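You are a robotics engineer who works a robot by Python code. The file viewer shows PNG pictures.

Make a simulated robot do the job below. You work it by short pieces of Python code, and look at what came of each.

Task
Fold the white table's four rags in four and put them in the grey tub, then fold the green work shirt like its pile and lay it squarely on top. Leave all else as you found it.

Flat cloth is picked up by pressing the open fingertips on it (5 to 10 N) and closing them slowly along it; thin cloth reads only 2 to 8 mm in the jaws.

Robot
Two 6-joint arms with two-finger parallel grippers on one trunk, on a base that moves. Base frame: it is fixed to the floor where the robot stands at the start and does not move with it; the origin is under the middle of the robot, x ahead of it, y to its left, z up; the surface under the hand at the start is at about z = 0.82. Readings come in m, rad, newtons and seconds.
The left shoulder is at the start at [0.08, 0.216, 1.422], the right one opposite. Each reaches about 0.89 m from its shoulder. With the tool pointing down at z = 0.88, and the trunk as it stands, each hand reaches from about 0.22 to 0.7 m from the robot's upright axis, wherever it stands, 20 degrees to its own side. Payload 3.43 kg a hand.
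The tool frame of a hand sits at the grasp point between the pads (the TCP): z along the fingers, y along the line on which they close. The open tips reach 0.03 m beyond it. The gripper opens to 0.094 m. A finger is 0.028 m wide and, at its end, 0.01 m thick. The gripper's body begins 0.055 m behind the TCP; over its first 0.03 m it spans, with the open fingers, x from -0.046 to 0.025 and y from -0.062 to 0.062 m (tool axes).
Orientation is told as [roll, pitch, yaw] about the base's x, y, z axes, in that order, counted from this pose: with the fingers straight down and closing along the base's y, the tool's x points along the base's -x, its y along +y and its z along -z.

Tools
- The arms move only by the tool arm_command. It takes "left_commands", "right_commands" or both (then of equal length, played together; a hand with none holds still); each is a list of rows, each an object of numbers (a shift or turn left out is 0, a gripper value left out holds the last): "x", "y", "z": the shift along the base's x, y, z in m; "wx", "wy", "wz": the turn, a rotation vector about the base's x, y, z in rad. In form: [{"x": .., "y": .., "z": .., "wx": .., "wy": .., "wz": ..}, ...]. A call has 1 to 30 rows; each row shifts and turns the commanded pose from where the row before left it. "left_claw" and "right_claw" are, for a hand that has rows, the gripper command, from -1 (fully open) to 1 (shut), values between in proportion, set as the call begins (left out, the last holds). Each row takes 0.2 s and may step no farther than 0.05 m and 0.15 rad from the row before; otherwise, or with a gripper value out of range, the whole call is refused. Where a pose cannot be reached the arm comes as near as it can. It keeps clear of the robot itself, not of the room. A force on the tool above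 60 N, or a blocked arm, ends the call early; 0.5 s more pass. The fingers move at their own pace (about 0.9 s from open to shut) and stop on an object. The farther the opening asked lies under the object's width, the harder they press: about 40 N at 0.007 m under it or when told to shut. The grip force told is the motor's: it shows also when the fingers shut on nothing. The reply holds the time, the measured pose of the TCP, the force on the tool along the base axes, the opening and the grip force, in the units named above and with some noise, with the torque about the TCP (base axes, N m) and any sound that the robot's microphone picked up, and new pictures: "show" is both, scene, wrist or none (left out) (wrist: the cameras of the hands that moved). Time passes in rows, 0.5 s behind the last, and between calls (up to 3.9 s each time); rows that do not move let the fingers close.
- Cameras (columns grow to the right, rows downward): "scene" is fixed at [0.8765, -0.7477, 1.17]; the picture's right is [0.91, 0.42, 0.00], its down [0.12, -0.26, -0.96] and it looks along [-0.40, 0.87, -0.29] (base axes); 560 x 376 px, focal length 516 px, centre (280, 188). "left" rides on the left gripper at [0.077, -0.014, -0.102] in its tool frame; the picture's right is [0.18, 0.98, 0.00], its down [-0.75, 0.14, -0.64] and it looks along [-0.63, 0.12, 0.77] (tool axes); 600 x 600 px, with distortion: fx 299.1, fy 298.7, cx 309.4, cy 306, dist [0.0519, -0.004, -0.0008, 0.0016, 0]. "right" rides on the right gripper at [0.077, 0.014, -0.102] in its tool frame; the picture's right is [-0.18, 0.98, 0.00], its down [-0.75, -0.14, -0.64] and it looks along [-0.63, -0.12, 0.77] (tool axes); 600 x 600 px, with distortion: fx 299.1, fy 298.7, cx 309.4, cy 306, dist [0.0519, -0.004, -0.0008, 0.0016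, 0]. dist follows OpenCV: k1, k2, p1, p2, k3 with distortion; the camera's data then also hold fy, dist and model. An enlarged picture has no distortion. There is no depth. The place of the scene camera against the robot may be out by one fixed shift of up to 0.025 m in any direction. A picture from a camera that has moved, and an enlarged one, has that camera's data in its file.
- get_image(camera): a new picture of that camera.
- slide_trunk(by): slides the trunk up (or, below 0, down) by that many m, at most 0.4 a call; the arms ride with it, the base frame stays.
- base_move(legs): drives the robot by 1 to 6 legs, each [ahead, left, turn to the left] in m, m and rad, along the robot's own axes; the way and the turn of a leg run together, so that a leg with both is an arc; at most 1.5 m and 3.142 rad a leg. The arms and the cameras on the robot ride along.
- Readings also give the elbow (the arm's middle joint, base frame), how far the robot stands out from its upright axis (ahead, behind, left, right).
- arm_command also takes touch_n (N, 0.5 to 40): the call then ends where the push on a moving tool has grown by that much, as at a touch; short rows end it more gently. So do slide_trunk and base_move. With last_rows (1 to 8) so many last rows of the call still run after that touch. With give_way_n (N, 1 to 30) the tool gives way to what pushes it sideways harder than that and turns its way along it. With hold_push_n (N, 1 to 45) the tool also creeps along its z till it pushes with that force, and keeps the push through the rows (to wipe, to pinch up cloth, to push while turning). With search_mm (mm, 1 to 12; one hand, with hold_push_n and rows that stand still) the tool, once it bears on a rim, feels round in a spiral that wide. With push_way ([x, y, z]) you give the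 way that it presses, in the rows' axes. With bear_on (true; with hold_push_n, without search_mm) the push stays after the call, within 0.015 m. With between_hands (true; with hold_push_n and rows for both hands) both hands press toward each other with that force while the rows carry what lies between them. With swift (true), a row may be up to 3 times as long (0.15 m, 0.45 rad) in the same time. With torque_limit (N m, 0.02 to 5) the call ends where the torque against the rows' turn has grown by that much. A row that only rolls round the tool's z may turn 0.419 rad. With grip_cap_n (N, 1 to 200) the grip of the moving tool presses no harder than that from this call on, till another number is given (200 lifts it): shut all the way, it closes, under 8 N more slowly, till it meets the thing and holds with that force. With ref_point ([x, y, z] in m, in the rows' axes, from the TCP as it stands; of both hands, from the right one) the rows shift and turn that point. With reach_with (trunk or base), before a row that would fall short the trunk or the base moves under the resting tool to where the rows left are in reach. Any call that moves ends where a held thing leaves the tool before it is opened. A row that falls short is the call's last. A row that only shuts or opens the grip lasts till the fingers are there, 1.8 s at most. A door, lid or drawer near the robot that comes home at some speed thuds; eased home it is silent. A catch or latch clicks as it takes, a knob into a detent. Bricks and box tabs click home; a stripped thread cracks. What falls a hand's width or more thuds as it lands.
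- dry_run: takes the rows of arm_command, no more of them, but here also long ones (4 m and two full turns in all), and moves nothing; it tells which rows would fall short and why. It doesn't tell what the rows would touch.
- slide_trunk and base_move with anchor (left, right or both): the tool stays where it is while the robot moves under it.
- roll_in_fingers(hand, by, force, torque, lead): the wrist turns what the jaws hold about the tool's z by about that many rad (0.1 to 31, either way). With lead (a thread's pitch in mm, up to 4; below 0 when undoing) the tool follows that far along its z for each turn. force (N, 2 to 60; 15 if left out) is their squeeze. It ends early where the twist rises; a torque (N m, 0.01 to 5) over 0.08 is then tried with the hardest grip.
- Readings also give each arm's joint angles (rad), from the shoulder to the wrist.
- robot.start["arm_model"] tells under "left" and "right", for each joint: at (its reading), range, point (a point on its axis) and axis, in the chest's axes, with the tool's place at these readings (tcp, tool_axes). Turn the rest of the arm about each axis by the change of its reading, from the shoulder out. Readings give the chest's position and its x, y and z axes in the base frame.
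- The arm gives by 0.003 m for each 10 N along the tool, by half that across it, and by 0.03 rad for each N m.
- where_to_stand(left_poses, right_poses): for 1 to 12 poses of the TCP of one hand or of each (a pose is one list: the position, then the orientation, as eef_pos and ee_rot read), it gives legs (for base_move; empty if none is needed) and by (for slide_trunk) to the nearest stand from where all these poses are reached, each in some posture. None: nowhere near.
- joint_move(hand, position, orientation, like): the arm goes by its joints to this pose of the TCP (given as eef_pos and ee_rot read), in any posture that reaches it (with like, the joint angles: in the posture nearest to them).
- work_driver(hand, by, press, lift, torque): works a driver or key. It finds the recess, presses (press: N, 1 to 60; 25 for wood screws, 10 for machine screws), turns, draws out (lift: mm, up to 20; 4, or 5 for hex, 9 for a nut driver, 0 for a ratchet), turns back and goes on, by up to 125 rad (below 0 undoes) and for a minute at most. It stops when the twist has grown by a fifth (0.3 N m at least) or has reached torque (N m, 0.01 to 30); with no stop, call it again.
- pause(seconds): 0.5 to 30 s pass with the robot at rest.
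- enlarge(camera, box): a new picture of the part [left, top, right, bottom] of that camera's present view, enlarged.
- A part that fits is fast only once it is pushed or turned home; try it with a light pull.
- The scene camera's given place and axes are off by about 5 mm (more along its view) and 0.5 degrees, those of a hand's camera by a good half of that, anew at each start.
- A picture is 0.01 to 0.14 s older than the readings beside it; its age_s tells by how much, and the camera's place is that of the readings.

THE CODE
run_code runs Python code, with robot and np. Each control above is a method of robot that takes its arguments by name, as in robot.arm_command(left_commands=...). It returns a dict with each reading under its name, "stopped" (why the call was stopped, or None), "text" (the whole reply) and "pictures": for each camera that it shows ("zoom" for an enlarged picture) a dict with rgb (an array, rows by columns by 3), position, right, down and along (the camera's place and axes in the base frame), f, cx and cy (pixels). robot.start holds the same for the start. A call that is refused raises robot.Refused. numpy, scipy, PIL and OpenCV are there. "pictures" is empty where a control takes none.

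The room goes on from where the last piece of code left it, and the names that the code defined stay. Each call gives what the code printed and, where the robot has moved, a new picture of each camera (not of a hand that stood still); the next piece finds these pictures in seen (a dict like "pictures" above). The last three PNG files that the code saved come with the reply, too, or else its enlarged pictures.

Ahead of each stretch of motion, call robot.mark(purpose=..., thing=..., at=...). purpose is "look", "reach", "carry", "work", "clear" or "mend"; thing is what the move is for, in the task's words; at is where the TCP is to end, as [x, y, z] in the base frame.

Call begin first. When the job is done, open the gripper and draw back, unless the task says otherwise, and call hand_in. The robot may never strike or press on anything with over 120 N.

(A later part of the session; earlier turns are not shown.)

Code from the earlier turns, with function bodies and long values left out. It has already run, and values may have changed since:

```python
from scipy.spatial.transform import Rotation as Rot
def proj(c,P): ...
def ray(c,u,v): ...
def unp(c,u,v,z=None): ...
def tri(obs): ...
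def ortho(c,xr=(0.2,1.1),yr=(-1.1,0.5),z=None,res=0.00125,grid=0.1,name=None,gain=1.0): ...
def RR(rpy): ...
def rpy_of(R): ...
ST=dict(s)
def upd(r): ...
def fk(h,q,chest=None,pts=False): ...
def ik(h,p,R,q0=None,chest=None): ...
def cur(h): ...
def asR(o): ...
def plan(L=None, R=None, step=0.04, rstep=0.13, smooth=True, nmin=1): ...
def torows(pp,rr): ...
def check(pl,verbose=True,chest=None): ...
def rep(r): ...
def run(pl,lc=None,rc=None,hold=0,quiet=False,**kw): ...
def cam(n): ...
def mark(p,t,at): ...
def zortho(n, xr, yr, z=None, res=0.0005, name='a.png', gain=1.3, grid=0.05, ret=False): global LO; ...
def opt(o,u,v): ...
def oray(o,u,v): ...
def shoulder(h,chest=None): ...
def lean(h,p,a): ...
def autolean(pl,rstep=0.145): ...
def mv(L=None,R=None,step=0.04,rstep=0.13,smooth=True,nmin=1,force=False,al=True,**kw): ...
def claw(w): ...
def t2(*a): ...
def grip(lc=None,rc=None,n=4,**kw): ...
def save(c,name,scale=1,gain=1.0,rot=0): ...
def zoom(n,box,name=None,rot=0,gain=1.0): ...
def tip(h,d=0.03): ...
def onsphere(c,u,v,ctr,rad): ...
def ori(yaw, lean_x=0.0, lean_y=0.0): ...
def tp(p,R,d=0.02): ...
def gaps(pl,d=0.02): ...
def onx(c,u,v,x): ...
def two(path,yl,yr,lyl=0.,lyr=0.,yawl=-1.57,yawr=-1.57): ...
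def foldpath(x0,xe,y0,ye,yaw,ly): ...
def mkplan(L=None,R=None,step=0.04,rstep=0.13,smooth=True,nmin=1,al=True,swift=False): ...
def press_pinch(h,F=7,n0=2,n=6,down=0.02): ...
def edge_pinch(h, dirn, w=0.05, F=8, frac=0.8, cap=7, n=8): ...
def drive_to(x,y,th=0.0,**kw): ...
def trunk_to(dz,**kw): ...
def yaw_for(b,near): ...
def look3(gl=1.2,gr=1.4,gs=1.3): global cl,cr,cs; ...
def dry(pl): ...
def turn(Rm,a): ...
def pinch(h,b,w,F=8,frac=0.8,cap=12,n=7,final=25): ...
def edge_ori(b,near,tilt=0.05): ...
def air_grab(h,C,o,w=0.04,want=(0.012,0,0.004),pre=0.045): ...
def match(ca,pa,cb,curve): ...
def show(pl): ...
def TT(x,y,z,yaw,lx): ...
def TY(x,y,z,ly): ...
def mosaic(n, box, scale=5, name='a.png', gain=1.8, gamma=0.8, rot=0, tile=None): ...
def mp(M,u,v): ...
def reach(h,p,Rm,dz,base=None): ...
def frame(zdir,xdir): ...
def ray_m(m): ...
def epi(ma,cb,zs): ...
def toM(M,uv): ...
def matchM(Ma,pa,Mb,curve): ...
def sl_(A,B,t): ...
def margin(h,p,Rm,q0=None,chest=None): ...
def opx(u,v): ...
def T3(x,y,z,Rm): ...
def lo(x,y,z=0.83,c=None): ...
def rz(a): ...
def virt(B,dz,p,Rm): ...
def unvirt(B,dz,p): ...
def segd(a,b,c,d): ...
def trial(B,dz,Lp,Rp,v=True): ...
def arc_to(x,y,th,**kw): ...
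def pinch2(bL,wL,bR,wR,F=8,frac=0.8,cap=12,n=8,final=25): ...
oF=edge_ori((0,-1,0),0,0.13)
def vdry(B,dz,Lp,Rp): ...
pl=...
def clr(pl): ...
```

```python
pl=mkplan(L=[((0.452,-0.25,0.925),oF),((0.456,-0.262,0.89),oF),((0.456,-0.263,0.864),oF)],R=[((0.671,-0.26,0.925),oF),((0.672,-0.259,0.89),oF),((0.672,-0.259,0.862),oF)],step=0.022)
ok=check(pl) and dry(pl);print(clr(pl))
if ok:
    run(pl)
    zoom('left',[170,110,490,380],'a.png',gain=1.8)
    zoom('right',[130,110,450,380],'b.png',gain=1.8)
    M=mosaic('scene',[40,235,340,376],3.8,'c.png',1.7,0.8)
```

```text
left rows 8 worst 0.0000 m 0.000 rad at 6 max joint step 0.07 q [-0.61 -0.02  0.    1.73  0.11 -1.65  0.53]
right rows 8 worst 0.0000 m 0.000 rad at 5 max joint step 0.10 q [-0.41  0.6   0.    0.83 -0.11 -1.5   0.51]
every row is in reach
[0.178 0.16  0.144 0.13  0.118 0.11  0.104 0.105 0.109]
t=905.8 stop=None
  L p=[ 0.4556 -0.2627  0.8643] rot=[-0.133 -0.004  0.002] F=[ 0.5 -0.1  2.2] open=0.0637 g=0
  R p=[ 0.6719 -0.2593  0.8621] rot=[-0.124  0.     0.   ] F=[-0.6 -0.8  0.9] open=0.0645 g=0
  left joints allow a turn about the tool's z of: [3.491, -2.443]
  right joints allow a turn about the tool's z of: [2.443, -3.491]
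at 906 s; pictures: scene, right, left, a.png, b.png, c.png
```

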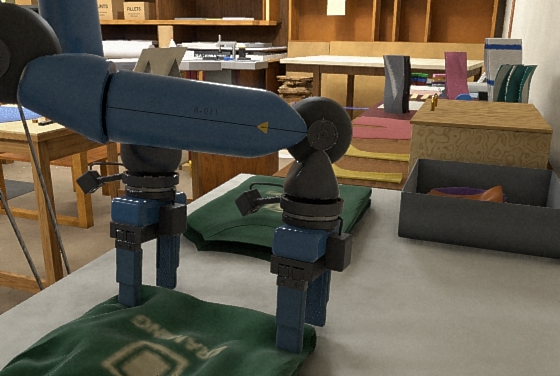

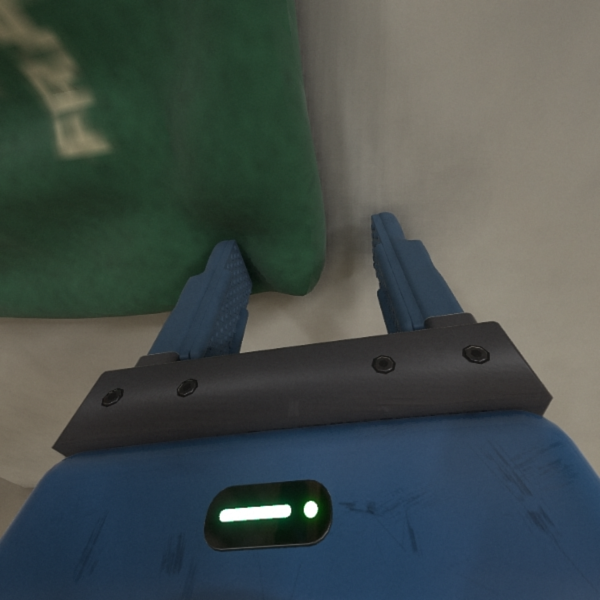

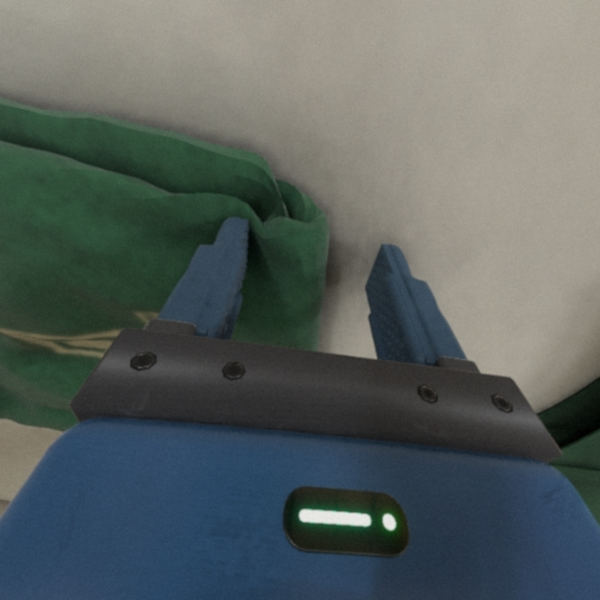

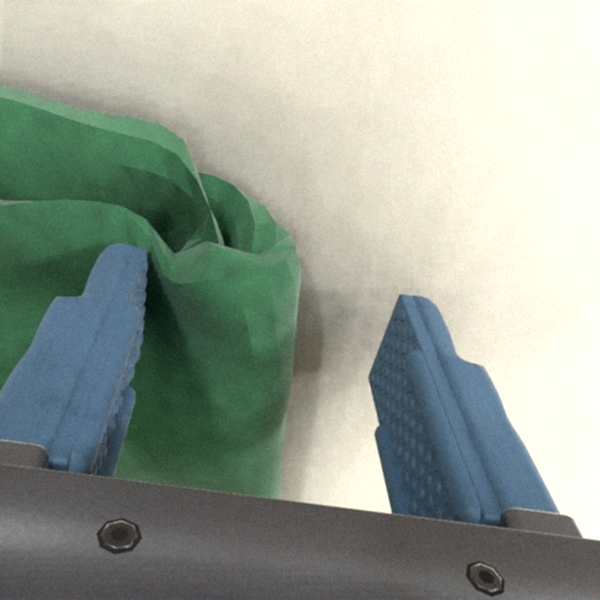

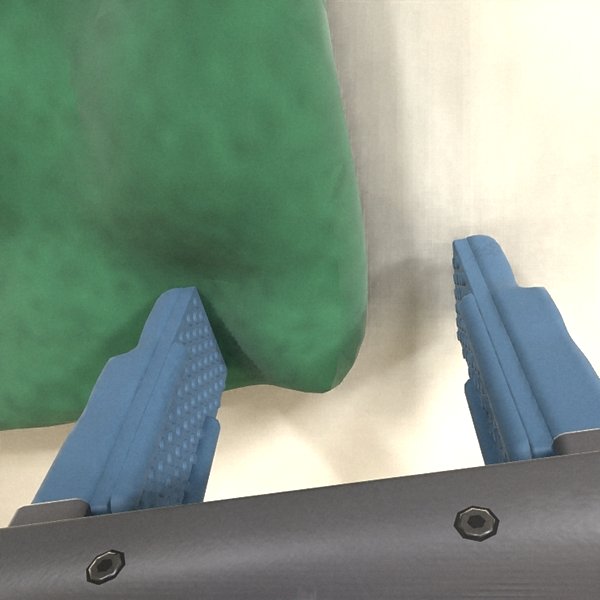

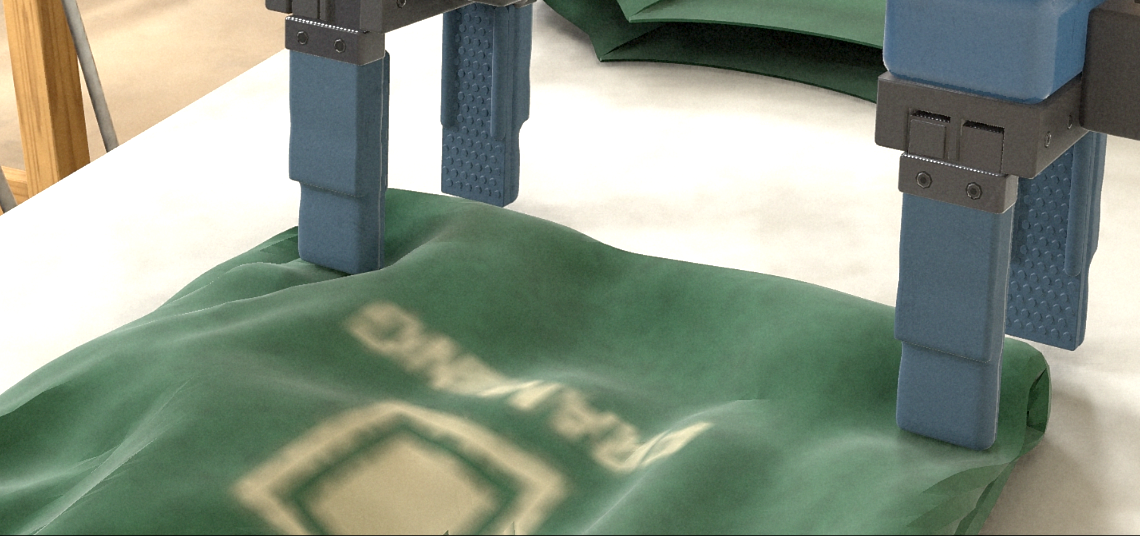

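```python
pl=mkplan(L=[((0.456,-0.283,0.857),oF)],R=[((0.672,-0.279,0.856),oF)],step=0.01)
print(clr(pl),dry(pl))
Bn=tuple(ST['robot x, y, heading'])
for y,z,dz,lxL,lxR,ly in [(-0.26,0.92,0,0.05,0,-0.25),(-0.22,1.0,0,0.2,0.05,-0.3),(-0.2,1.08,0,0.4,0.25,-0.25),(-0.2,1.15,0,0.6,0.45,-0.1),(-0.2,1.235,0.085,0.6,0.45,-0.1),(-0.1,1.235,0.085,0.6,0.45,-0.1),(-0.05,1.235,0.085,0.65,0.45,0.1)]:
    print(y,z,end=' ');trial(Bn,dz,((0.45,y,z),ori(0,lxL,ly-0.1)),((0.667,y,z),ori(0,lxR,ly+0.1)))
```

```text
every row is in reach
[0.111 0.109 0.106 0.104] True
-0.26 0.92 (0.0894, -0.2876, 0.092) 0 OK  clear 0.142  l q=[-0.51, -0.1, 1.96, 0.3, -1.66, 0.47] e=0.000/0.00 elb=[0.15, -0.06, 1.06] r q=[-0.42, 0.56, 1.09, -0.13, -1.72, 0.49] e=0.000/0.00 elb=[0.39, -0.38, 1.13]
-0.22 1.0 (0.0894, -0.2876, 0.092) 0 OK  clear 0.147  l q=[-0.38, -0.17, 2.26, 0.33, -1.76, 0.41] e=0.000/0.00 elb=[0.13, -0.06, 1.06] r q=[-0.5, 0.63, 1.2, -0.2, -1.9, 0.53] e=0.000/0.00 elb=[0.39, -0.36, 1.15]
-0.2 1.08 (0.0894, -0.2876, 0.092) 0 OK  clear 0.127  l q=[-0.4, -0.16, 2.52, 0.21, -1.86, 0.42] e=0.000/0.00 elb=[0.13, -0.06, 1.06] r q=[-0.56, 0.62, 1.48, -0.29, -1.97, 0.52] e=0.000/0.00 elb=[0.38, -0.35, 1.15]
-0.2 1.15 (0.0894, -0.2876, 0.092) 0 NO  clear 0.094  l q=[-0.6, 0.01, 2.57, -0.14, -2.01, 0.42] e=0.028/0.06 elb=[0.19, -0.08, 1.06] r q=[-0.56, 0.58, 1.76, -0.29, -1.96, 0.49] e=0.000/0.00 elb=[0.38, -0.35, 1.14]
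-0.2 1.235 (0.0894, -0.2876, 0.092) 0.085 NO  clear 0.094  l q=[-0.6, 0.01, 2.57, -0.14, -2.01, 0.42] e=0.028/0.06 elb=[0.19, -0.08, 1.15] r q=[-0.56, 0.58, 1.76, -0.29, -1.96, 0.49] e=0.000/0.00 elb=[0.38, -0.35, 1.23]
-0.1 1.235 (0.0894, -0.2876, 0.092) 0.085 NO  clear 0.137  l q=[-0.03, -0.03, 2.57, 0.31, -2.01, 0.12] e=0.046/0.10 elb=[0.18, -0.06, 1.14] r q=[-0.7, 0.74, 1.46, -0.33, -1.85, 0.65] e=0.000/0.00 elb=[0.38, -0.3, 1.26]
-0.05 1.235 (0.0894, -0.2876, 0.092) 0.085 NO  clear 0.150  l q=[0.0, -0.02, 2.57, 0.08, -2.01, -0.05] e=0.052/0.12 elb=[0.18, -0.06, 1.14] r q=[-0.72, 0.75, 1.41, -0.18, -1.7, 0.74] e=0.000/0.00 elb=[0.38, -0.29, 1.27]
at 906 s; pictures: scene
```

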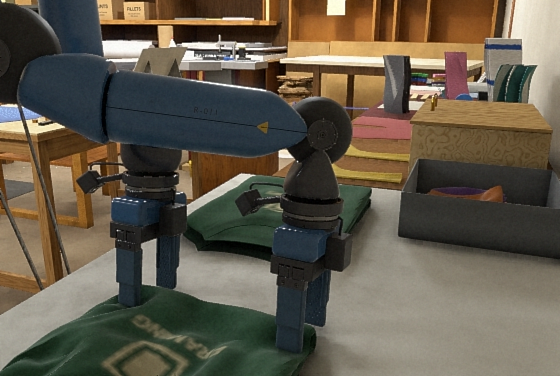

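```python
def bestlean(h,B,dz,tipp,yaw,ly,d=0.03):
    for lx in np.arange(0,1.2,0.05):
        o=ori(yaw,lx,ly);p=np.array(tipp)-o[:,2]*d
        p2,R2=virt(B,dz,p,o);q,e,er=ik(h,p2,R2,np.array([0,0.3,0,1.5,0,-1.7,0.]))
        if e<0.0007 and er<0.006 and q[5]>-1.97 and q[3]<2.48: return round(lx,2),(p,o)
    return None,None
def t2(B,dz,tl,tr,ly,yaw=0.07):
    a,Lp=bestlean('left',B,dz,tl,yaw,ly);b,Rp=bestlean('right',B,dz,tr,yaw,ly)
    print('  leans',a,b,end=' ')
    if a is None or b is None: print(B,dz,'none');return
    trial(B,dz,Lp,Rp)
print('high over pile neck')
for B in [(-0.03,-0.22,0.5),(-0.06,-0.22,0.5),(-0.09,-0.22,0.5),(-0.06,-0.22,0.1),(-0.1,-0.22,0.1),(-0.06,-0.22,0.3)]:
    t2(B,0.085,(0.40,-0.07,1.205),(0.617,-0.055,1.205),0.0)
print('final')
for B in [(-0.06,0.06,0.5),(-0.06,0.0,0.5),(-0.03,0.05,0.5),(-0.06,0.08,0.3),(-0.0,0.08,0.1)]:
  for dz in (-0.05,-0.12):
    t2(B,dz,(0.38,0.225,0.885),(0.597,0.24,0.885),-0.45)
```

```text
high over pile neck
  leans 0.6 0.45 (-0.03, -0.22, 0.5) 0.085 OK  clear 0.099  l q=[-0.74, 0.24, 2.27, -0.15, -1.92, 0.22] e=0.000/0.00 elb=[0.06, -0.02, 1.16] r q=[-0.2, 0.58, 1.76, -0.31, -1.96, 0.46] e=0.000/0.00 elb=[0.32, -0.22, 1.22]
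  leans 0.55 0.4 (-0.06, -0.22, 0.5) 0.085 OK  clear 0.099  l q=[-0.72, 0.33, 2.15, -0.12, -1.94, 0.21] e=0.000/0.00 elb=[0.06, -0.02, 1.18] r q=[-0.15, 0.66, 1.62, -0.26, -1.94, 0.45] e=0.000/0.00 elb=[0.31, -0.22, 1.24]
  leans 0.5 0.25 (-0.09, -0.22, 0.5) 0.085 OK  clear 0.108  l q=[-0.7, 0.43, 2.02, -0.1, -1.95, 0.21] e=0.000/0.00 elb=[0.06, -0.02, 1.19] r q=[-0.08, 0.8, 1.38, -0.15, -1.97, 0.44] e=0.000/0.00 elb=[0.32, -0.21, 1.28]
  leans None 0.0 (-0.06, -0.22, 0.1) 0.085 none
  leans 0.6 0.2 (-0.1, -0.22, 0.1) 0.085 OK  clear 0.155  l q=[-0.34, 0.19, 2.35, -0.15, -1.95, 0.22] e=0.000/0.00 elb=[0.06, -0.02, 1.16] r q=[-0.48, 1.26, 0.44, -0.11, -1.53, 0.5] e=0.000/0.00 elb=[0.3, -0.23, 1.43]
  leans 0.6 0.05 (-0.06, -0.22, 0.3) 0.085 OK  clear 0.147  l q=[-0.56, 0.21, 2.33, -0.16, -1.94, 0.23] e=0.000/0.00 elb=[0.06, -0.02, 1.16] r q=[-0.28, 0.99, 1.02, -0.03, -1.97, 0.5] e=0.000/0.00 elb=[0.35, -0.22, 1.34]
final
  leans 0.0 0.15 (-0.06, 0.06, 0.5) -0.05 OK  clear 0.123  l q=[-0.42, 0.34, 1.51, 0.47, -1.86, 0.13] e=0.000/0.00 elb=[0.07, 0.3, 1.04] r q=[-0.27, 0.94, 0.44, -0.43, -1.6, 0.73] e=0.000/0.00 elb=[0.34, 0.13, 1.19]
  leans 0.1 0.0 (-0.06, 0.06, 0.5) -0.12 OK  clear 0.149  l q=[-0.42, 0.34, 1.75, 0.5, -1.97, 0.21] e=0.000/0.00 elb=[0.06, 0.3, 0.97] r q=[-0.23, 1.03, 0.5, -0.34, -1.82, 0.62] e=0.000/0.00 elb=[0.36, 0.13, 1.15]
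  leans 0.0 0.5 (-0.06, 0.0, 0.5) -0.05 OK  clear 0.077  l q=[-0.3, 0.37, 1.48, 0.47, -1.9, 0.01] e=0.000/0.00 elb=[0.07, 0.26, 1.05] r q=[-0.42, 0.96, 0.32, -0.68, -1.39, 1.01] e=0.000/0.00 elb=[0.31, 0.11, 1.19]
  leans 0.2 0.25 (-0.06, 0.0, 0.5) -0.12 OK  clear 0.145  l q=[-0.28, 0.3, 1.79, 0.52, -1.93, 0.08] e=0.000/0.00 elb=[0.05, 0.26, 0.97] r q=[-0.36, 1.08, 0.38, -0.48, -1.64, 0.8] e=0.000/0.00 elb=[0.34, 0.11, 1.16]
  leans 0.0 0.05 (-0.03, 0.05, 0.5) -0.05 OK  clear 0.143  l q=[-0.39, 0.26, 1.63, 0.48, -1.9, 0.12] e=0.000/0.00 elb=[0.07, 0.3, 1.03] r q=[-0.29, 0.96, 0.42, -0.35, -1.66, 0.73] e=0.000/0.00 elb=[0.37, 0.13, 1.19]
  leans 0.15 0.0 (-0.03, 0.05, 0.5) -0.12 OK  clear 0.154  l q=[-0.39, 0.23, 1.89, 0.51, -1.97, 0.2] e=0.000/0.00 elb=[0.06, 0.3, 0.96] r q=[-0.27, 0.92, 0.72, -0.34, -1.94, 0.63] e=0.000/0.00 elb=[0.37, 0.12, 1.11]
  leans 0.0 0.35 (-0.06, 0.08, 0.3) -0.05 OK  clear 0.094  l q=[-0.26, 0.21, 1.7, 0.48, -1.89, 0.19] e=0.000/0.00 elb=[0.07, 0.32, 1.03] r q=[-0.49, 1.0, 0.28, -0.57, -1.4, 0.85] e=0.000/0.00 elb=[0.31, 0.13, 1.21]
  leans 0.15 0.15 (-0.06, 0.08, 0.3) -0.12 OK  clear 0.145  l q=[-0.26, 0.19, 1.96, 0.49, -1.95, 0.27] e=0.000/0.00 elb=[0.06, 0.32, 0.95] r q=[-0.44, 1.16, 0.22, -0.43, -1.58, 0.71] e=0.000/0.00 elb=[0.34, 0.14, 1.19]
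  leans 0.0 0.4 (-0.0, 0.08, 0.1) -0.05 OK  clear 0.089  l q=[-0.03, -0.07, 2.04, 0.49, -1.96, 0.19] e=0.000/0.00 elb=[0.07, 0.31, 1.01] r q=[-0.76, 0.94, 0.39, -0.6, -1.45, 0.89] e=0.000/0.00 elb=[0.31, 0.11, 1.19]
  leans 0.2 0.2 (-0.0, 0.08, 0.1) -0.12 OK  clear 0.144  l q=[-0.02, -0.12, 2.31, 0.5, -1.96, 0.24] e=0.000/0.00 elb=[0.06, 0.31, 0.94] r q=[-0.71, 1.04, 0.46, -0.46, -1.69, 0.72] e=0.000/0.00 elb=[0.33, 0.12, 1.15]
at 906 s; pictures: none, as the robot has not moved
```

```python
mv(L=[((0.456,-0.263,0.860),oF)],R=[((0.672,-0.259,0.858),oF)],step=0.01,quiet=True)
pinch2((0,-1,0),0.064,(0,-1,0),0.064,F=8,frac=0.6,final=30)
mark('carry','green work shirt',[0.597,0.24,0.91])
pL,_=cur('left');pR,_=cur('right')
pl=mkplan(L=[(pL+[0,0.02,0.06],ori(0,0.03,-0.3))],R=[(pR+[0,0.016,0.06],ori(0,0.0,-0.18))],step=0.016)
ok=check(pl) and dry(pl);c_=clr(pl);print(c_)
if ok and c_[-1]>0.105:
    run(pl)
    zoom('left',[170,60,490,380],'a.png',gain=1.8)
    zoom('right',[130,60,450,380],'b.png',gain=1.8)
    M=mosaic('scene',[40,205,340,376],3.8,'c.png',1.7,0.8)
```

```text
t=912.6 stop=None
  L p=[ 0.4549 -0.2793  0.8606] rot=[-0.127 -0.004 -0.002] F=[-1.9  1.8  8.3] open=0.0153 g=8
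  R p=[ 0.672  -0.2751  0.8568] rot=[-0.133  0.     0.   ] F=[-0.7  2.   8.2] open=0.0129 g=8
  left joints allow a turn about the tool's z of: [3.491, -2.443]
  right joints allow a turn about the tool's z of: [2.443, -3.491]
t=913.6 stop=None
  L p=[ 0.4559 -0.28    0.8619] rot=[-0.134 -0.002 -0.005] F=[-1.7 -1.5  9.7] open=0.0098 g=26
  R p=[ 0.6719 -0.2754  0.8575] rot=[-0.131 -0.005  0.   ] F=[-1.   0.7  8.9] open=0.0085 g=24
  left joints allow a turn about the tool's z of: [3.491, -2.443]
  right joints allow a turn about the tool's z of: [2.443, -3.491]
left rows 4 worst 0.0000 m 0.000 rad at 4 max joint step 0.06 q [-0.52 -0.06  0.    1.93  0.26 -1.71  0.49]
right rows 4 worst 0.0000 m 0.000 rad at 1 max joint step 0.05 q [-0.42  0.59  0.    1.02 -0.16 -1.7   0.5 ]
every row is in reach
[0.103 0.108 0.115 0.122 0.128]
t=915.0 stop=None
  L p=[ 0.4552 -0.2596  0.9174] rot=[-0.293 -0.028  0.004] F=[-0.4  0.6 -0.3] open=0.0077 g=32
  R p=[ 0.6717 -0.2604  0.913 ] rot=[-0.183  0.002  0.002] F=[-0.5 -0.7 -1. ] open=0.0071 g=32
  left joints allow a turn about the tool's z of: [3.491, -2.443]
  right joints allow a turn about the tool's z of: [2.443, -3.491]
at 916 s; pictures: scene, right, left, a.png, b.png, c.png
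```

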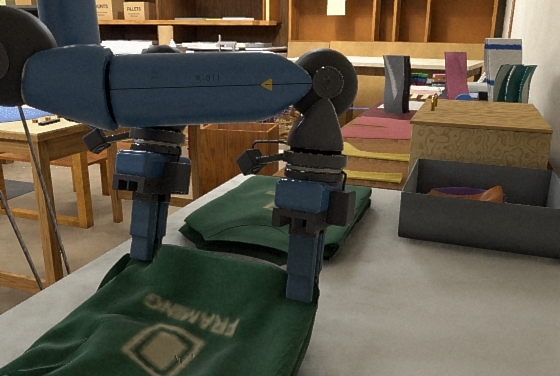

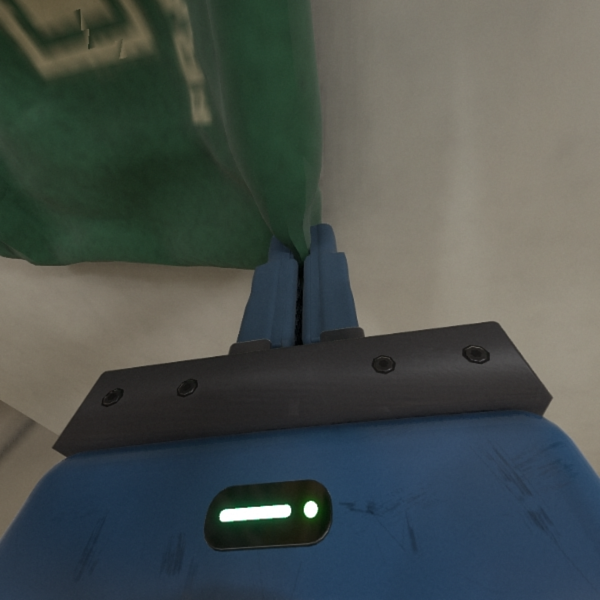

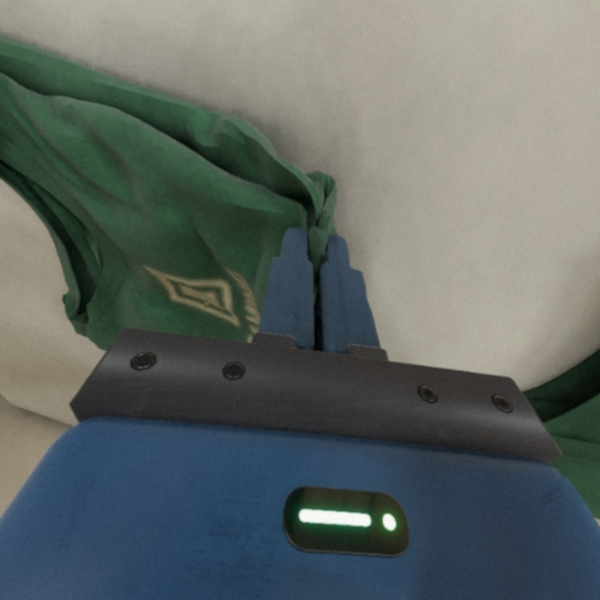

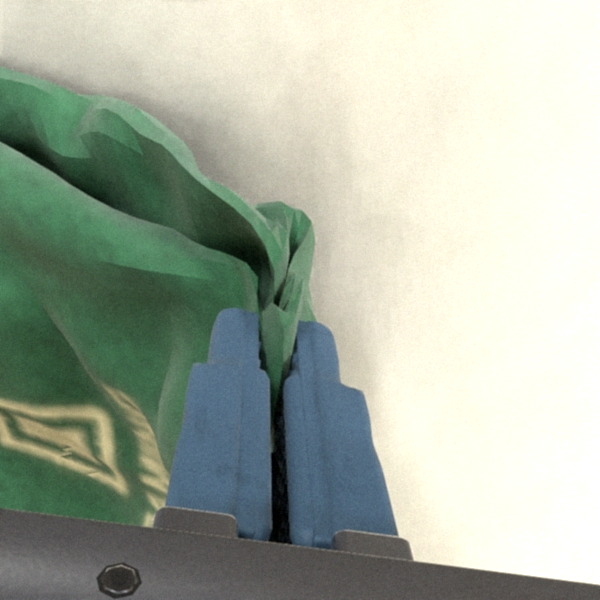

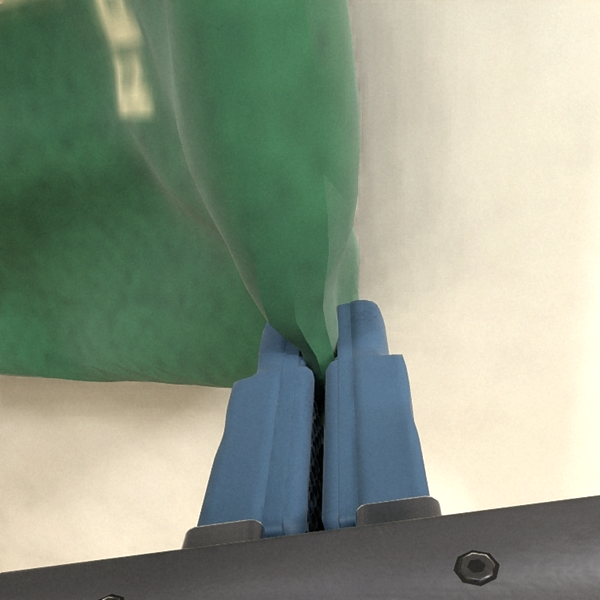

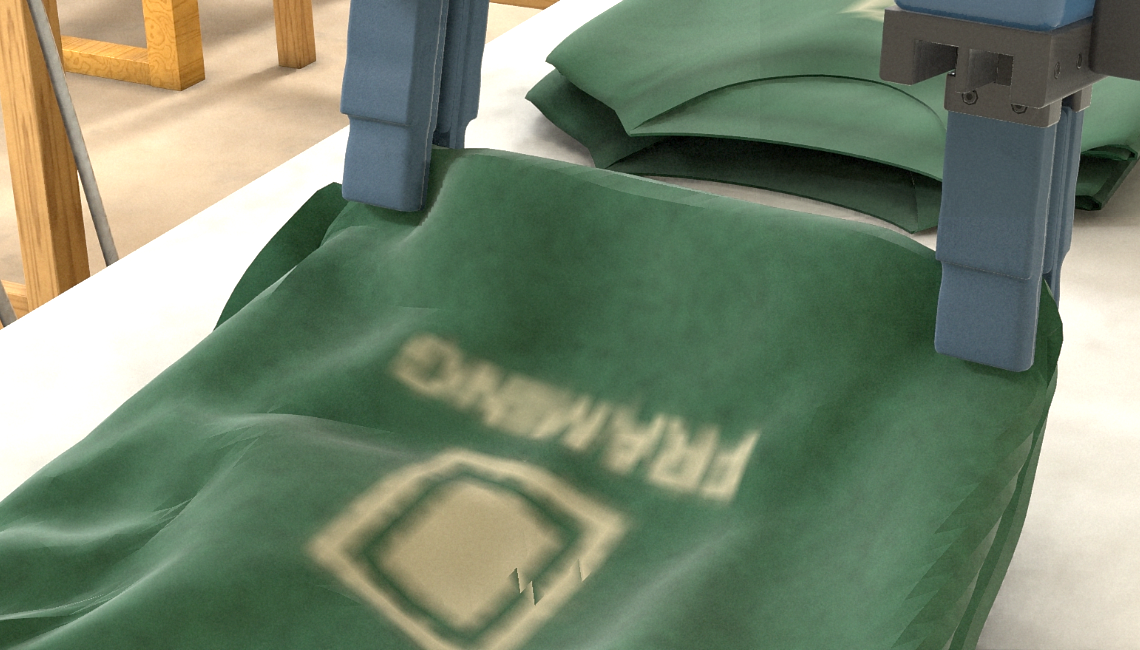

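```python
pl=mkplan(L=[((0.456,-0.235,0.98),ori(0,0.12,-0.38)),((0.456,-0.19,1.04),ori(0,0.3,-0.35))],R=[((0.674,-0.238,0.978),ori(0,0.0,-0.18)),((0.677,-0.196,1.04),ori(0,0.1,-0.15))],step=0.022)
ok=check(pl) and dry(pl);c_=clr(pl);print(c_,gaps(pl,0.025))
Lp=(pl['left'][0][-1],pl['left'][1][-1].as_matrix());Rp=(pl['right'][0][-1],pl['right'][1][-1].as_matrix())
for B in [(0.05,-0.288,0.18),(0.0,-0.285,0.3),(-0.04,-0.28,0.4),(-0.02,-0.28,0.4),(0.0,-0.28,0.45)]: trial(B,0.0,Lp,Rp)
```

```text
left rows 7 worst 0.0000 m 0.000 rad at 3 max joint step 0.07 q [-0.32 -0.17  0.    2.39  0.27 -1.84  0.36]
right rows 7 worst 0.0000 m 0.000 rad at 1 max joint step 0.06 q [-0.52  0.68  0.    1.24 -0.19 -1.93  0.54]
every row is in reach
[0.128 0.134 0.14  0.145 0.147 0.149 0.151 0.154] [0.216 0.215 0.215 0.215 0.215 0.216 0.216 0.216]
(0.05, -0.288, 0.18) 0.0 OK  clear 0.151  l q=[-0.38, -0.0, 2.23, 0.29, -1.84, 0.33] e=0.000/0.00 elb=[0.13, -0.07, 1.06] r q=[-0.4, 0.73, 1.17, -0.19, -1.89, 0.52] e=0.000/0.00 elb=[0.39, -0.34, 1.18]
(0.0, -0.285, 0.3) 0.0 OK  clear 0.145  l q=[-0.48, 0.19, 1.99, 0.29, -1.8, 0.3] e=0.000/0.00 elb=[0.12, -0.07, 1.07] r q=[-0.23, 0.77, 1.08, -0.19, -1.84, 0.47] e=0.000/0.00 elb=[0.38, -0.32, 1.19]
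(-0.04, -0.28, 0.4) 0.0 OK  clear 0.139  l q=[-0.56, 0.35, 1.76, 0.29, -1.73, 0.27] e=0.000/0.00 elb=[0.11, -0.07, 1.09] r q=[-0.08, 0.81, 1.01, -0.18, -1.8, 0.43] e=0.000/0.00 elb=[0.38, -0.31, 1.2]
(-0.02, -0.28, 0.4) 0.0 OK  clear 0.137  l q=[-0.57, 0.3, 1.83, 0.29, -1.76, 0.28] e=0.000/0.00 elb=[0.11, -0.07, 1.09] r q=[-0.1, 0.75, 1.13, -0.19, -1.85, 0.44] e=0.000/0.00 elb=[0.38, -0.31, 1.18]
(0.0, -0.28, 0.45) 0.0 OK  clear 0.132  l q=[-0.62, 0.28, 1.86, 0.29, -1.76, 0.29] e=0.000/0.00 elb=[0.11, -0.07, 1.08] r q=[-0.06, 0.66, 1.3, -0.19, -1.93, 0.43] e=0.000/0.00 elb=[0.39, -0.31, 1.16]
at 916 s; pictures: scene
```

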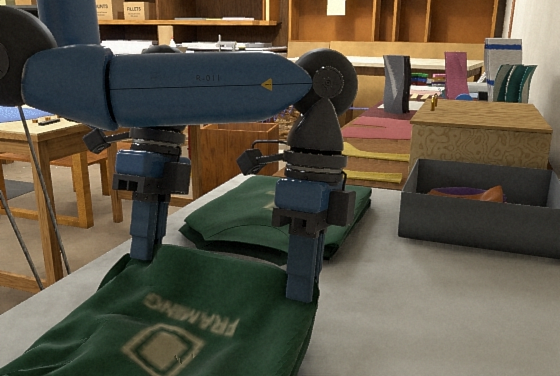

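```python
def t3(B,dz,tl,tr,lyL,lyR,yaw=0.0,v=True):
    a,Lp=bestlean('left',B,dz,tl,yaw,lyL);b,Rp=bestlean('right',B,dz,tr,yaw,lyR)
    if v: print('  leans',a,b,end=' ')
    if a is None or b is None: print(B,dz,'none');return None
    ok,d=trial(B,dz,Lp,Rp,v);return Lp,Rp,d
for B in [(0.0,-0.28,0.3),(-0.02,-0.28,0.3),(0.0,-0.28,0.4),(-0.02,-0.28,0.4)]:
    for z,y in ((1.12,-0.2),(1.2,-0.19),(1.2,-0.12)):
        print(z,y,end='');t3(B,0.085,(0.465,y,z),(0.681,y,z),-0.25,0.0)
```

```text
1.12 -0.2  leans 0.25 0.0 (0.0, -0.28, 0.3) 0.085 OK  clear 0.149  l q=[-0.54, 0.27, 1.98, 0.19, -1.94, 0.34] e=0.000/0.00 elb=[0.15, -0.08, 1.17] r q=[-0.15, 0.8, 1.11, 0.0, -1.92, 0.45] e=0.000/0.00 elb=[0.4, -0.33, 1.28]
1.2 -0.19  leans 0.5 0.3 (0.0, -0.28, 0.3) 0.085 OK  clear 0.122  l q=[-0.55, 0.26, 2.24, 0.12, -1.95, 0.33] e=0.000/0.00 elb=[0.14, -0.08, 1.17] r q=[-0.22, 0.72, 1.51, -0.16, -1.96, 0.44] e=0.000/0.00 elb=[0.37, -0.33, 1.26]
1.2 -0.12  leans 0.55 0.0 (0.0, -0.28, 0.3) 0.085 OK  clear 0.186  l q=[-0.35, 0.21, 2.3, 0.22, -1.93, 0.2] e=0.000/0.00 elb=[0.13, -0.05, 1.16] r q=[-0.26, 1.02, 0.94, 0.0, -1.96, 0.56] e=0.000/0.00 elb=[0.42, -0.28, 1.35]
1.12 -0.2  leans 0.2 0.0 (-0.02, -0.28, 0.3) 0.085 OK  clear 0.148  l q=[-0.52, 0.35, 1.87, 0.21, -1.96, 0.33] e=0.000/0.00 elb=[0.15, -0.08, 1.18] r q=[-0.14, 0.87, 0.99, 0.0, -1.86, 0.43] e=0.000/0.00 elb=[0.39, -0.33, 1.3]
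1.2 -0.19  leans 0.5 0.2 (-0.02, -0.28, 0.3) 0.085 OK  clear 0.132  l q=[-0.54, 0.3, 2.17, 0.13, -1.93, 0.32] e=0.000/0.00 elb=[0.14, -0.08, 1.17] r q=[-0.19, 0.83, 1.32, -0.1, -1.97, 0.44] e=0.000/0.00 elb=[0.38, -0.32, 1.29]
1.2 -0.12  leans 0.5 0.0 (-0.02, -0.28, 0.3) 0.085 OK  clear 0.189  l q=[-0.35, 0.28, 2.21, 0.23, -1.96, 0.2] e=0.000/0.00 elb=[0.13, -0.05, 1.17] r q=[-0.25, 1.1, 0.78, 0.0, -1.88, 0.55] e=0.000/0.00 elb=[0.41, -0.28, 1.37]
1.12 -0.2  leans 0.2 0.05 (0.0, -0.28, 0.4) 0.085 OK  clear 0.136  l q=[-0.62, 0.36, 1.86, 0.21, -1.96, 0.33] e=0.000/0.00 elb=[0.15, -0.08, 1.18] r q=[-0.05, 0.7, 1.31, -0.02, -1.96, 0.44] e=0.000/0.00 elb=[0.4, -0.33, 1.25]
1.2 -0.19  leans 0.5 0.4 (0.0, -0.28, 0.4) 0.085 OK  clear 0.109  l q=[-0.64, 0.31, 2.16, 0.13, -1.92, 0.32] e=0.000/0.00 elb=[0.13, -0.08, 1.17] r q=[-0.14, 0.61, 1.69, -0.21, -1.95, 0.42] e=0.000/0.00 elb=[0.36, -0.32, 1.23]
1.2 -0.12  leans 0.5 0.25 (0.0, -0.28, 0.4) 0.085 OK  clear 0.146  l q=[-0.45, 0.29, 2.2, 0.23, -1.96, 0.2] e=0.000/0.00 elb=[0.13, -0.05, 1.17] r q=[-0.21, 0.79, 1.39, -0.15, -1.96, 0.54] e=0.000/0.00 elb=[0.39, -0.28, 1.28]
1.12 -0.2  leans 0.15 0.0 (-0.02, -0.28, 0.4) 0.085 OK  clear 0.138  l q=[-0.6, 0.43, 1.74, 0.23, -1.97, 0.32] e=0.000/0.00 elb=[0.15, -0.08, 1.19] r q=[-0.03, 0.79, 1.14, 0.0, -1.93, 0.42] e=0.000/0.00 elb=[0.4, -0.33, 1.28]
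1.2 -0.19  leans 0.45 0.35 (-0.02, -0.28, 0.4) 0.085 OK  clear 0.112  l q=[-0.62, 0.38, 2.06, 0.15, -1.95, 0.31] e=0.000/0.00 elb=[0.14, -0.08, 1.18] r q=[-0.11, 0.68, 1.57, -0.18, -1.94, 0.41] e=0.000/0.00 elb=[0.36, -0.32, 1.25]
1.2 -0.12  leans 0.5 0.1 (-0.02, -0.28, 0.4) 0.085 OK  clear 0.164  l q=[-0.45, 0.33, 2.13, 0.23, -1.93, 0.19] e=0.000/0.00 elb=[0.12, -0.05, 1.18] r q=[-0.16, 0.93, 1.12, -0.06, -1.97, 0.53] e=0.000/0.00 elb=[0.4, -0.28, 1.32]
at 916 s; pictures: none, as the robot has not moved
```

```python
run(pl,quiet=True)
arc_to(-0.01,-0.28,0.3,anchor='both')
trunk_to(0.085)
M=mosaic('scene',[20,20,380,376],2.6,'c.png',1.7,0.8)
```

```text
t=921.0 stop=None
  L p=[ 0.4562 -0.1903  1.0393] rot=[-0.367 -0.288  0.061] F=[-3.4  0.2 -2.4] open=0.0076 g=31
  R p=[ 0.6771 -0.1961  1.0393] rot=[-0.148 -0.099  0.009] F=[-1.1 -1.   0.3] open=0.0071 g=32
  base [-0.0095, -0.2749, 0.298] [-0.006, -0.2776, 1.4222]
t=922.6 stop=None
  L p=[ 0.4553 -0.1907  1.1237] rot=[-0.367 -0.288  0.061] F=[-1.1  0.2 -1.3] open=0.0076 g=31
  R p=[ 0.6761 -0.1963  1.124 ] rot=[-0.148 -0.099  0.009] F=[-0.2 -0.1 -1.1] open=0.0071 g=32
at 923 s; pictures: scene, right, left, c.png
```

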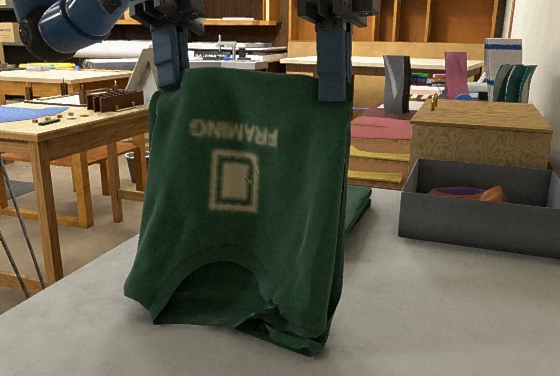

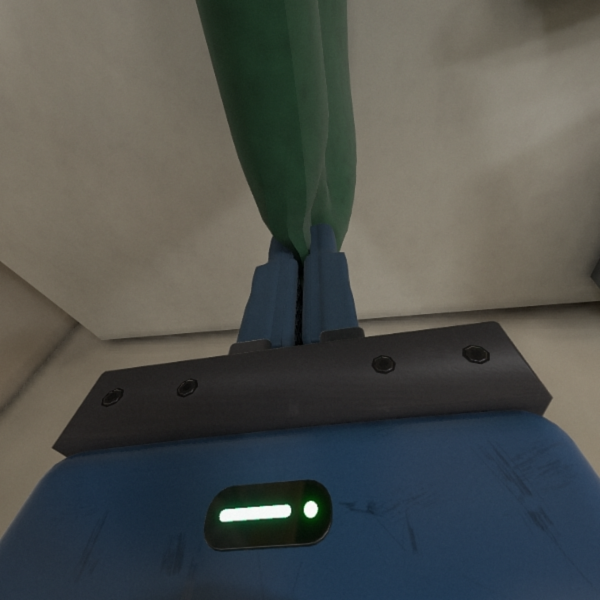

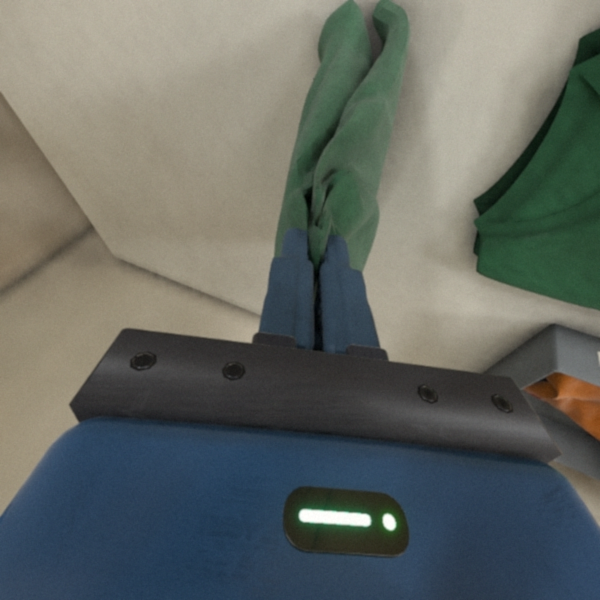

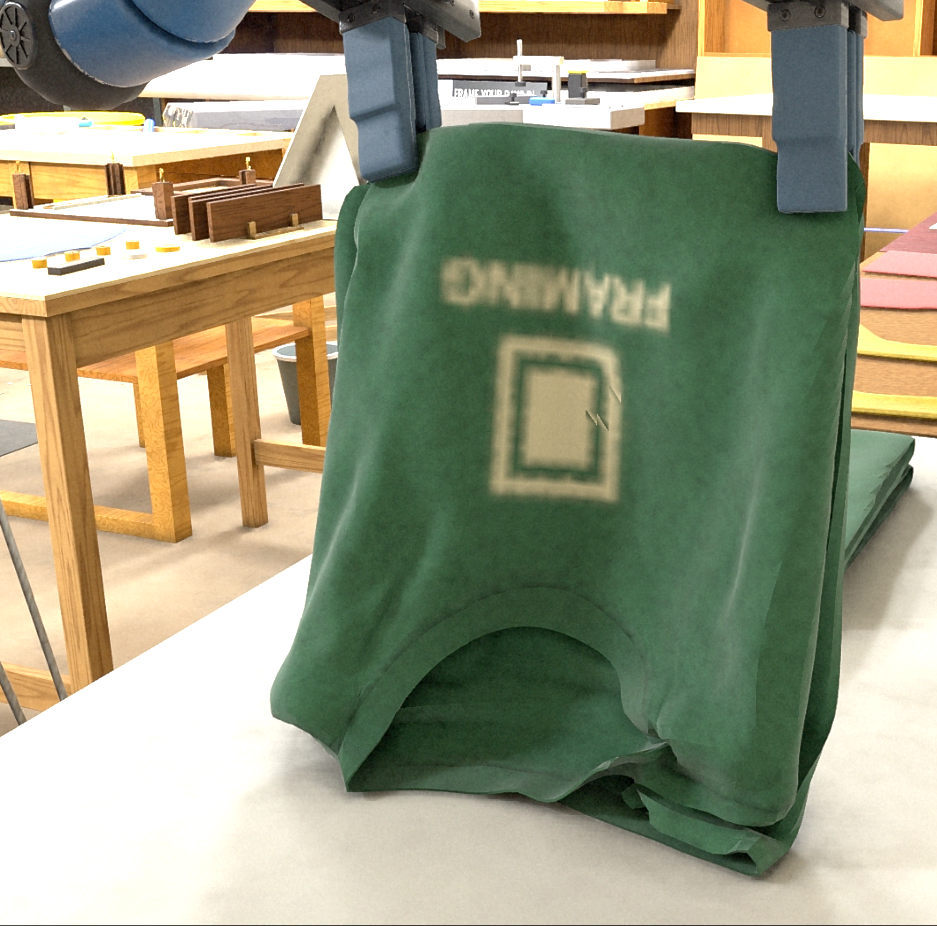

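```python
print(tip('left'),tip('right'))
pl=mkplan(L=[T3(0.465,-0.185,1.195,ori(0,0.5,-0.25))],R=[T3(0.681,-0.185,1.195,ori(0,0.25,0.0))],step=0.02)
ok=check(pl) and dry(pl);c_=clr(pl);print(c_,gaps(pl,0.025))
if ok and c_.min()>0.115:
    run(pl,hold=3)
    M=mosaic('scene',[100,0,400,330],2.8,'c.png',1.7,0.8)
    M2=mosaic('scene',[120,190,370,310],4.6,'a.png',1.9,0.8)
```

```text
[ 0.46389506 -0.20095961  1.09685106] [ 0.67907243 -0.20069724  1.09447325]
left rows 6 worst 0.0000 m 0.000 rad at 6 max joint step 0.05 q [-0.53  0.27  0.    2.21  0.13 -1.93  0.31]
right rows 6 worst 0.0000 m 0.000 rad at 1 max joint step 0.07 q [-0.21  0.77  0.    1.4  -0.13 -1.95  0.45]
every row is in reach
[0.145 0.142 0.139 0.136 0.134 0.132 0.13 ] [0.216 0.216 0.216 0.217 0.217 0.217 0.217]
t=925.7 stop=None
  L p=[ 0.4511 -0.178   1.2208] rot=[-0.272 -0.494  0.065] F=[-2.5  2.  -2.1] open=0.0076 g=31
  R p=[ 0.6737 -0.1851  1.2248] rot=[-0.003 -0.246 -0.002] F=[-2.5  0.5 -0.8] open=0.0071 g=32
  left joints allow a turn about the tool's z of: [3.316, -2.618]
  right joints allow a turn about the tool's z of: [2.443, -3.316]
at 926 s; pictures: scene, right, left, c.png, a.png
```

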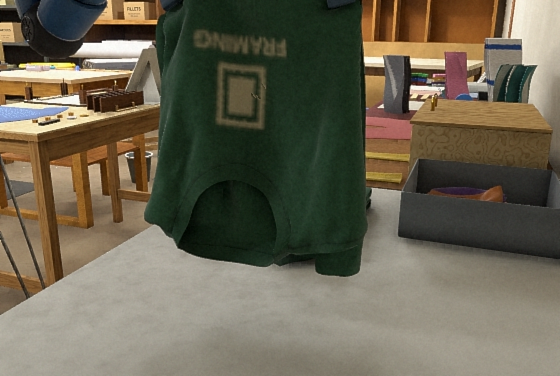

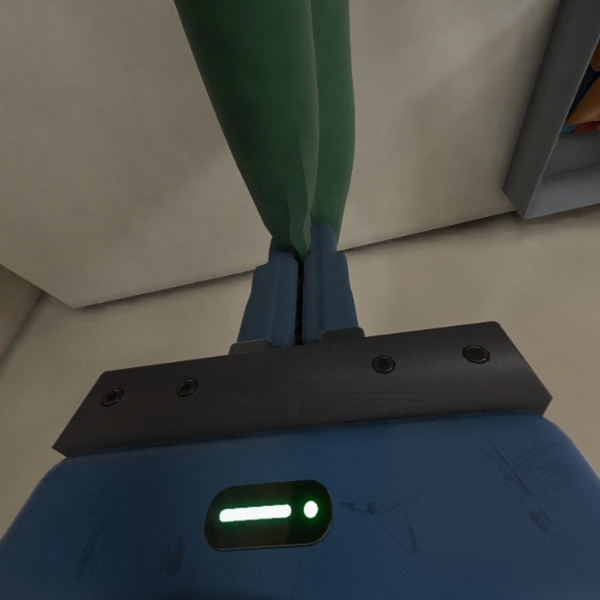

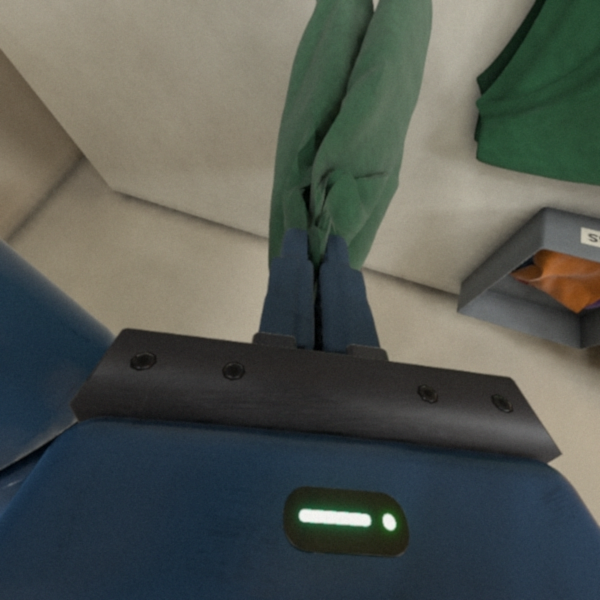

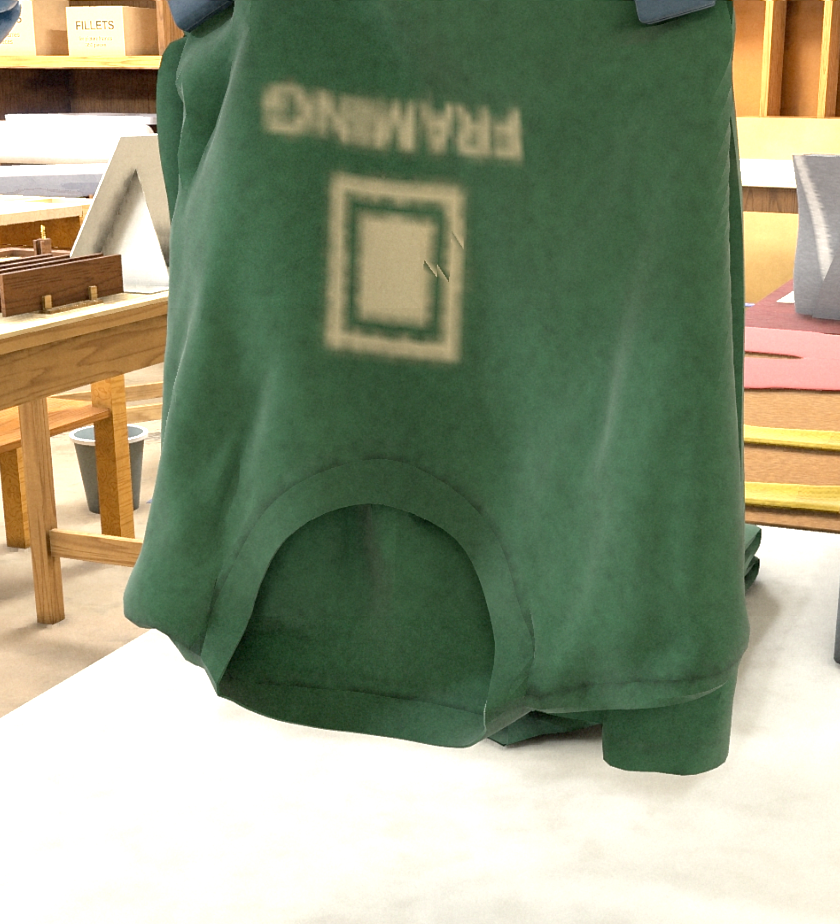

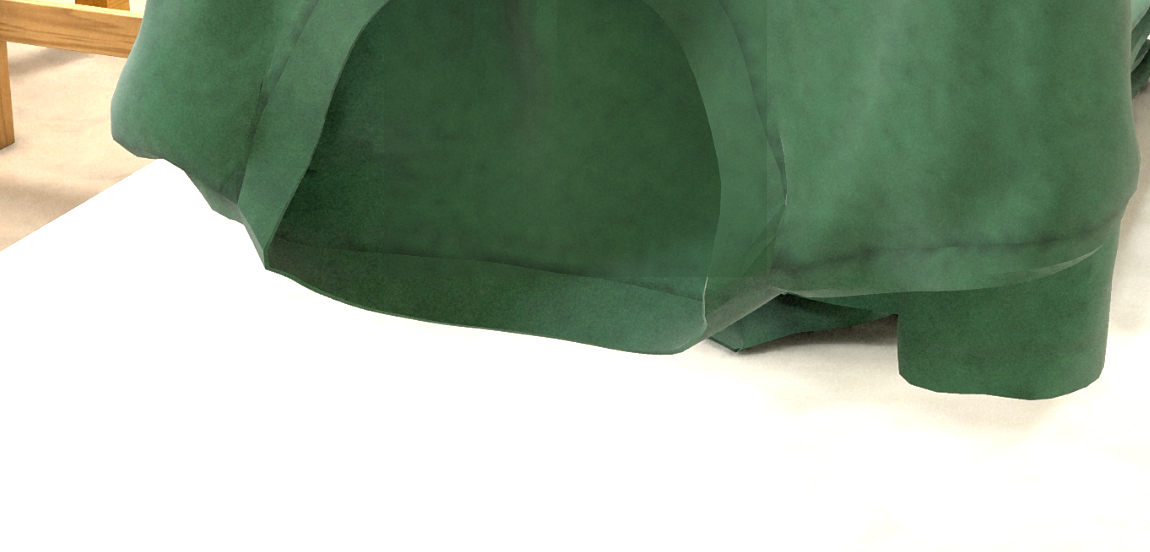

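```python
cs=cam('scene')
def ony(c,u,v,y):
    d=ray(c,u,v);t=(y-c['position'][1])/d[1];return c['position']+t*d
for nm,p in [('near neck',(178,248)),('far neck',(273,262)),('near sh',(144,219)),('far sh',(366,236)),('hem far',(345,276)),('hem flap edge',(316,271)),('print top',(241,65)),('print bot',(240,128)),('neckline',(233,180)),('near side mid',(160,120)),('far side mid',(364,120))]:
    print(nm,[ony(cs,*p,y).round(3).tolist() for y in(-0.21,-0.19,-0.17)])
ML=mosaic('left',[220,0,600,260],2.8,'a.png',1.9,0.8)
from PIL import Image
Image.open('pa.png').save('b.png');Image.open('pb.png').save('c.png')
```

```text
near neck [[0.472, -0.21, 0.883], [0.457, -0.19, 0.872], [0.442, -0.17, 0.862]]
far neck [[0.618, -0.21, 0.89], [0.608, -0.19, 0.88], [0.598, -0.17, 0.87]]
near sh [[0.417, -0.21, 0.917], [0.4, -0.19, 0.908], [0.383, -0.17, 0.898]]
far sh [[0.735, -0.21, 0.946], [0.73, -0.19, 0.938], [0.725, -0.17, 0.929]]
hem far [[0.712, -0.21, 0.891], [0.706, -0.19, 0.881], [0.7, -0.17, 0.87]]
hem flap edge [[0.676, -0.21, 0.89], [0.668, -0.19, 0.879], [0.661, -0.17, 0.869]]
print top [[0.578, -0.21, 1.132], [0.566, -0.19, 1.13], [0.555, -0.17, 1.129]]
print bot [[0.574, -0.21, 1.058], [0.563, -0.19, 1.054], [0.552, -0.17, 1.05]]
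neckline [[0.563, -0.21, 0.992], [0.551, -0.19, 0.985], [0.539, -0.17, 0.978]]
near side mid [[0.456, -0.21, 1.059], [0.441, -0.19, 1.055], [0.425, -0.17, 1.051]]
far side mid [[0.727, -0.21, 1.078], [0.721, -0.19, 1.075], [0.715, -0.17, 1.072]]
at 926 s; pictures: a.png, b.png, c.png
```

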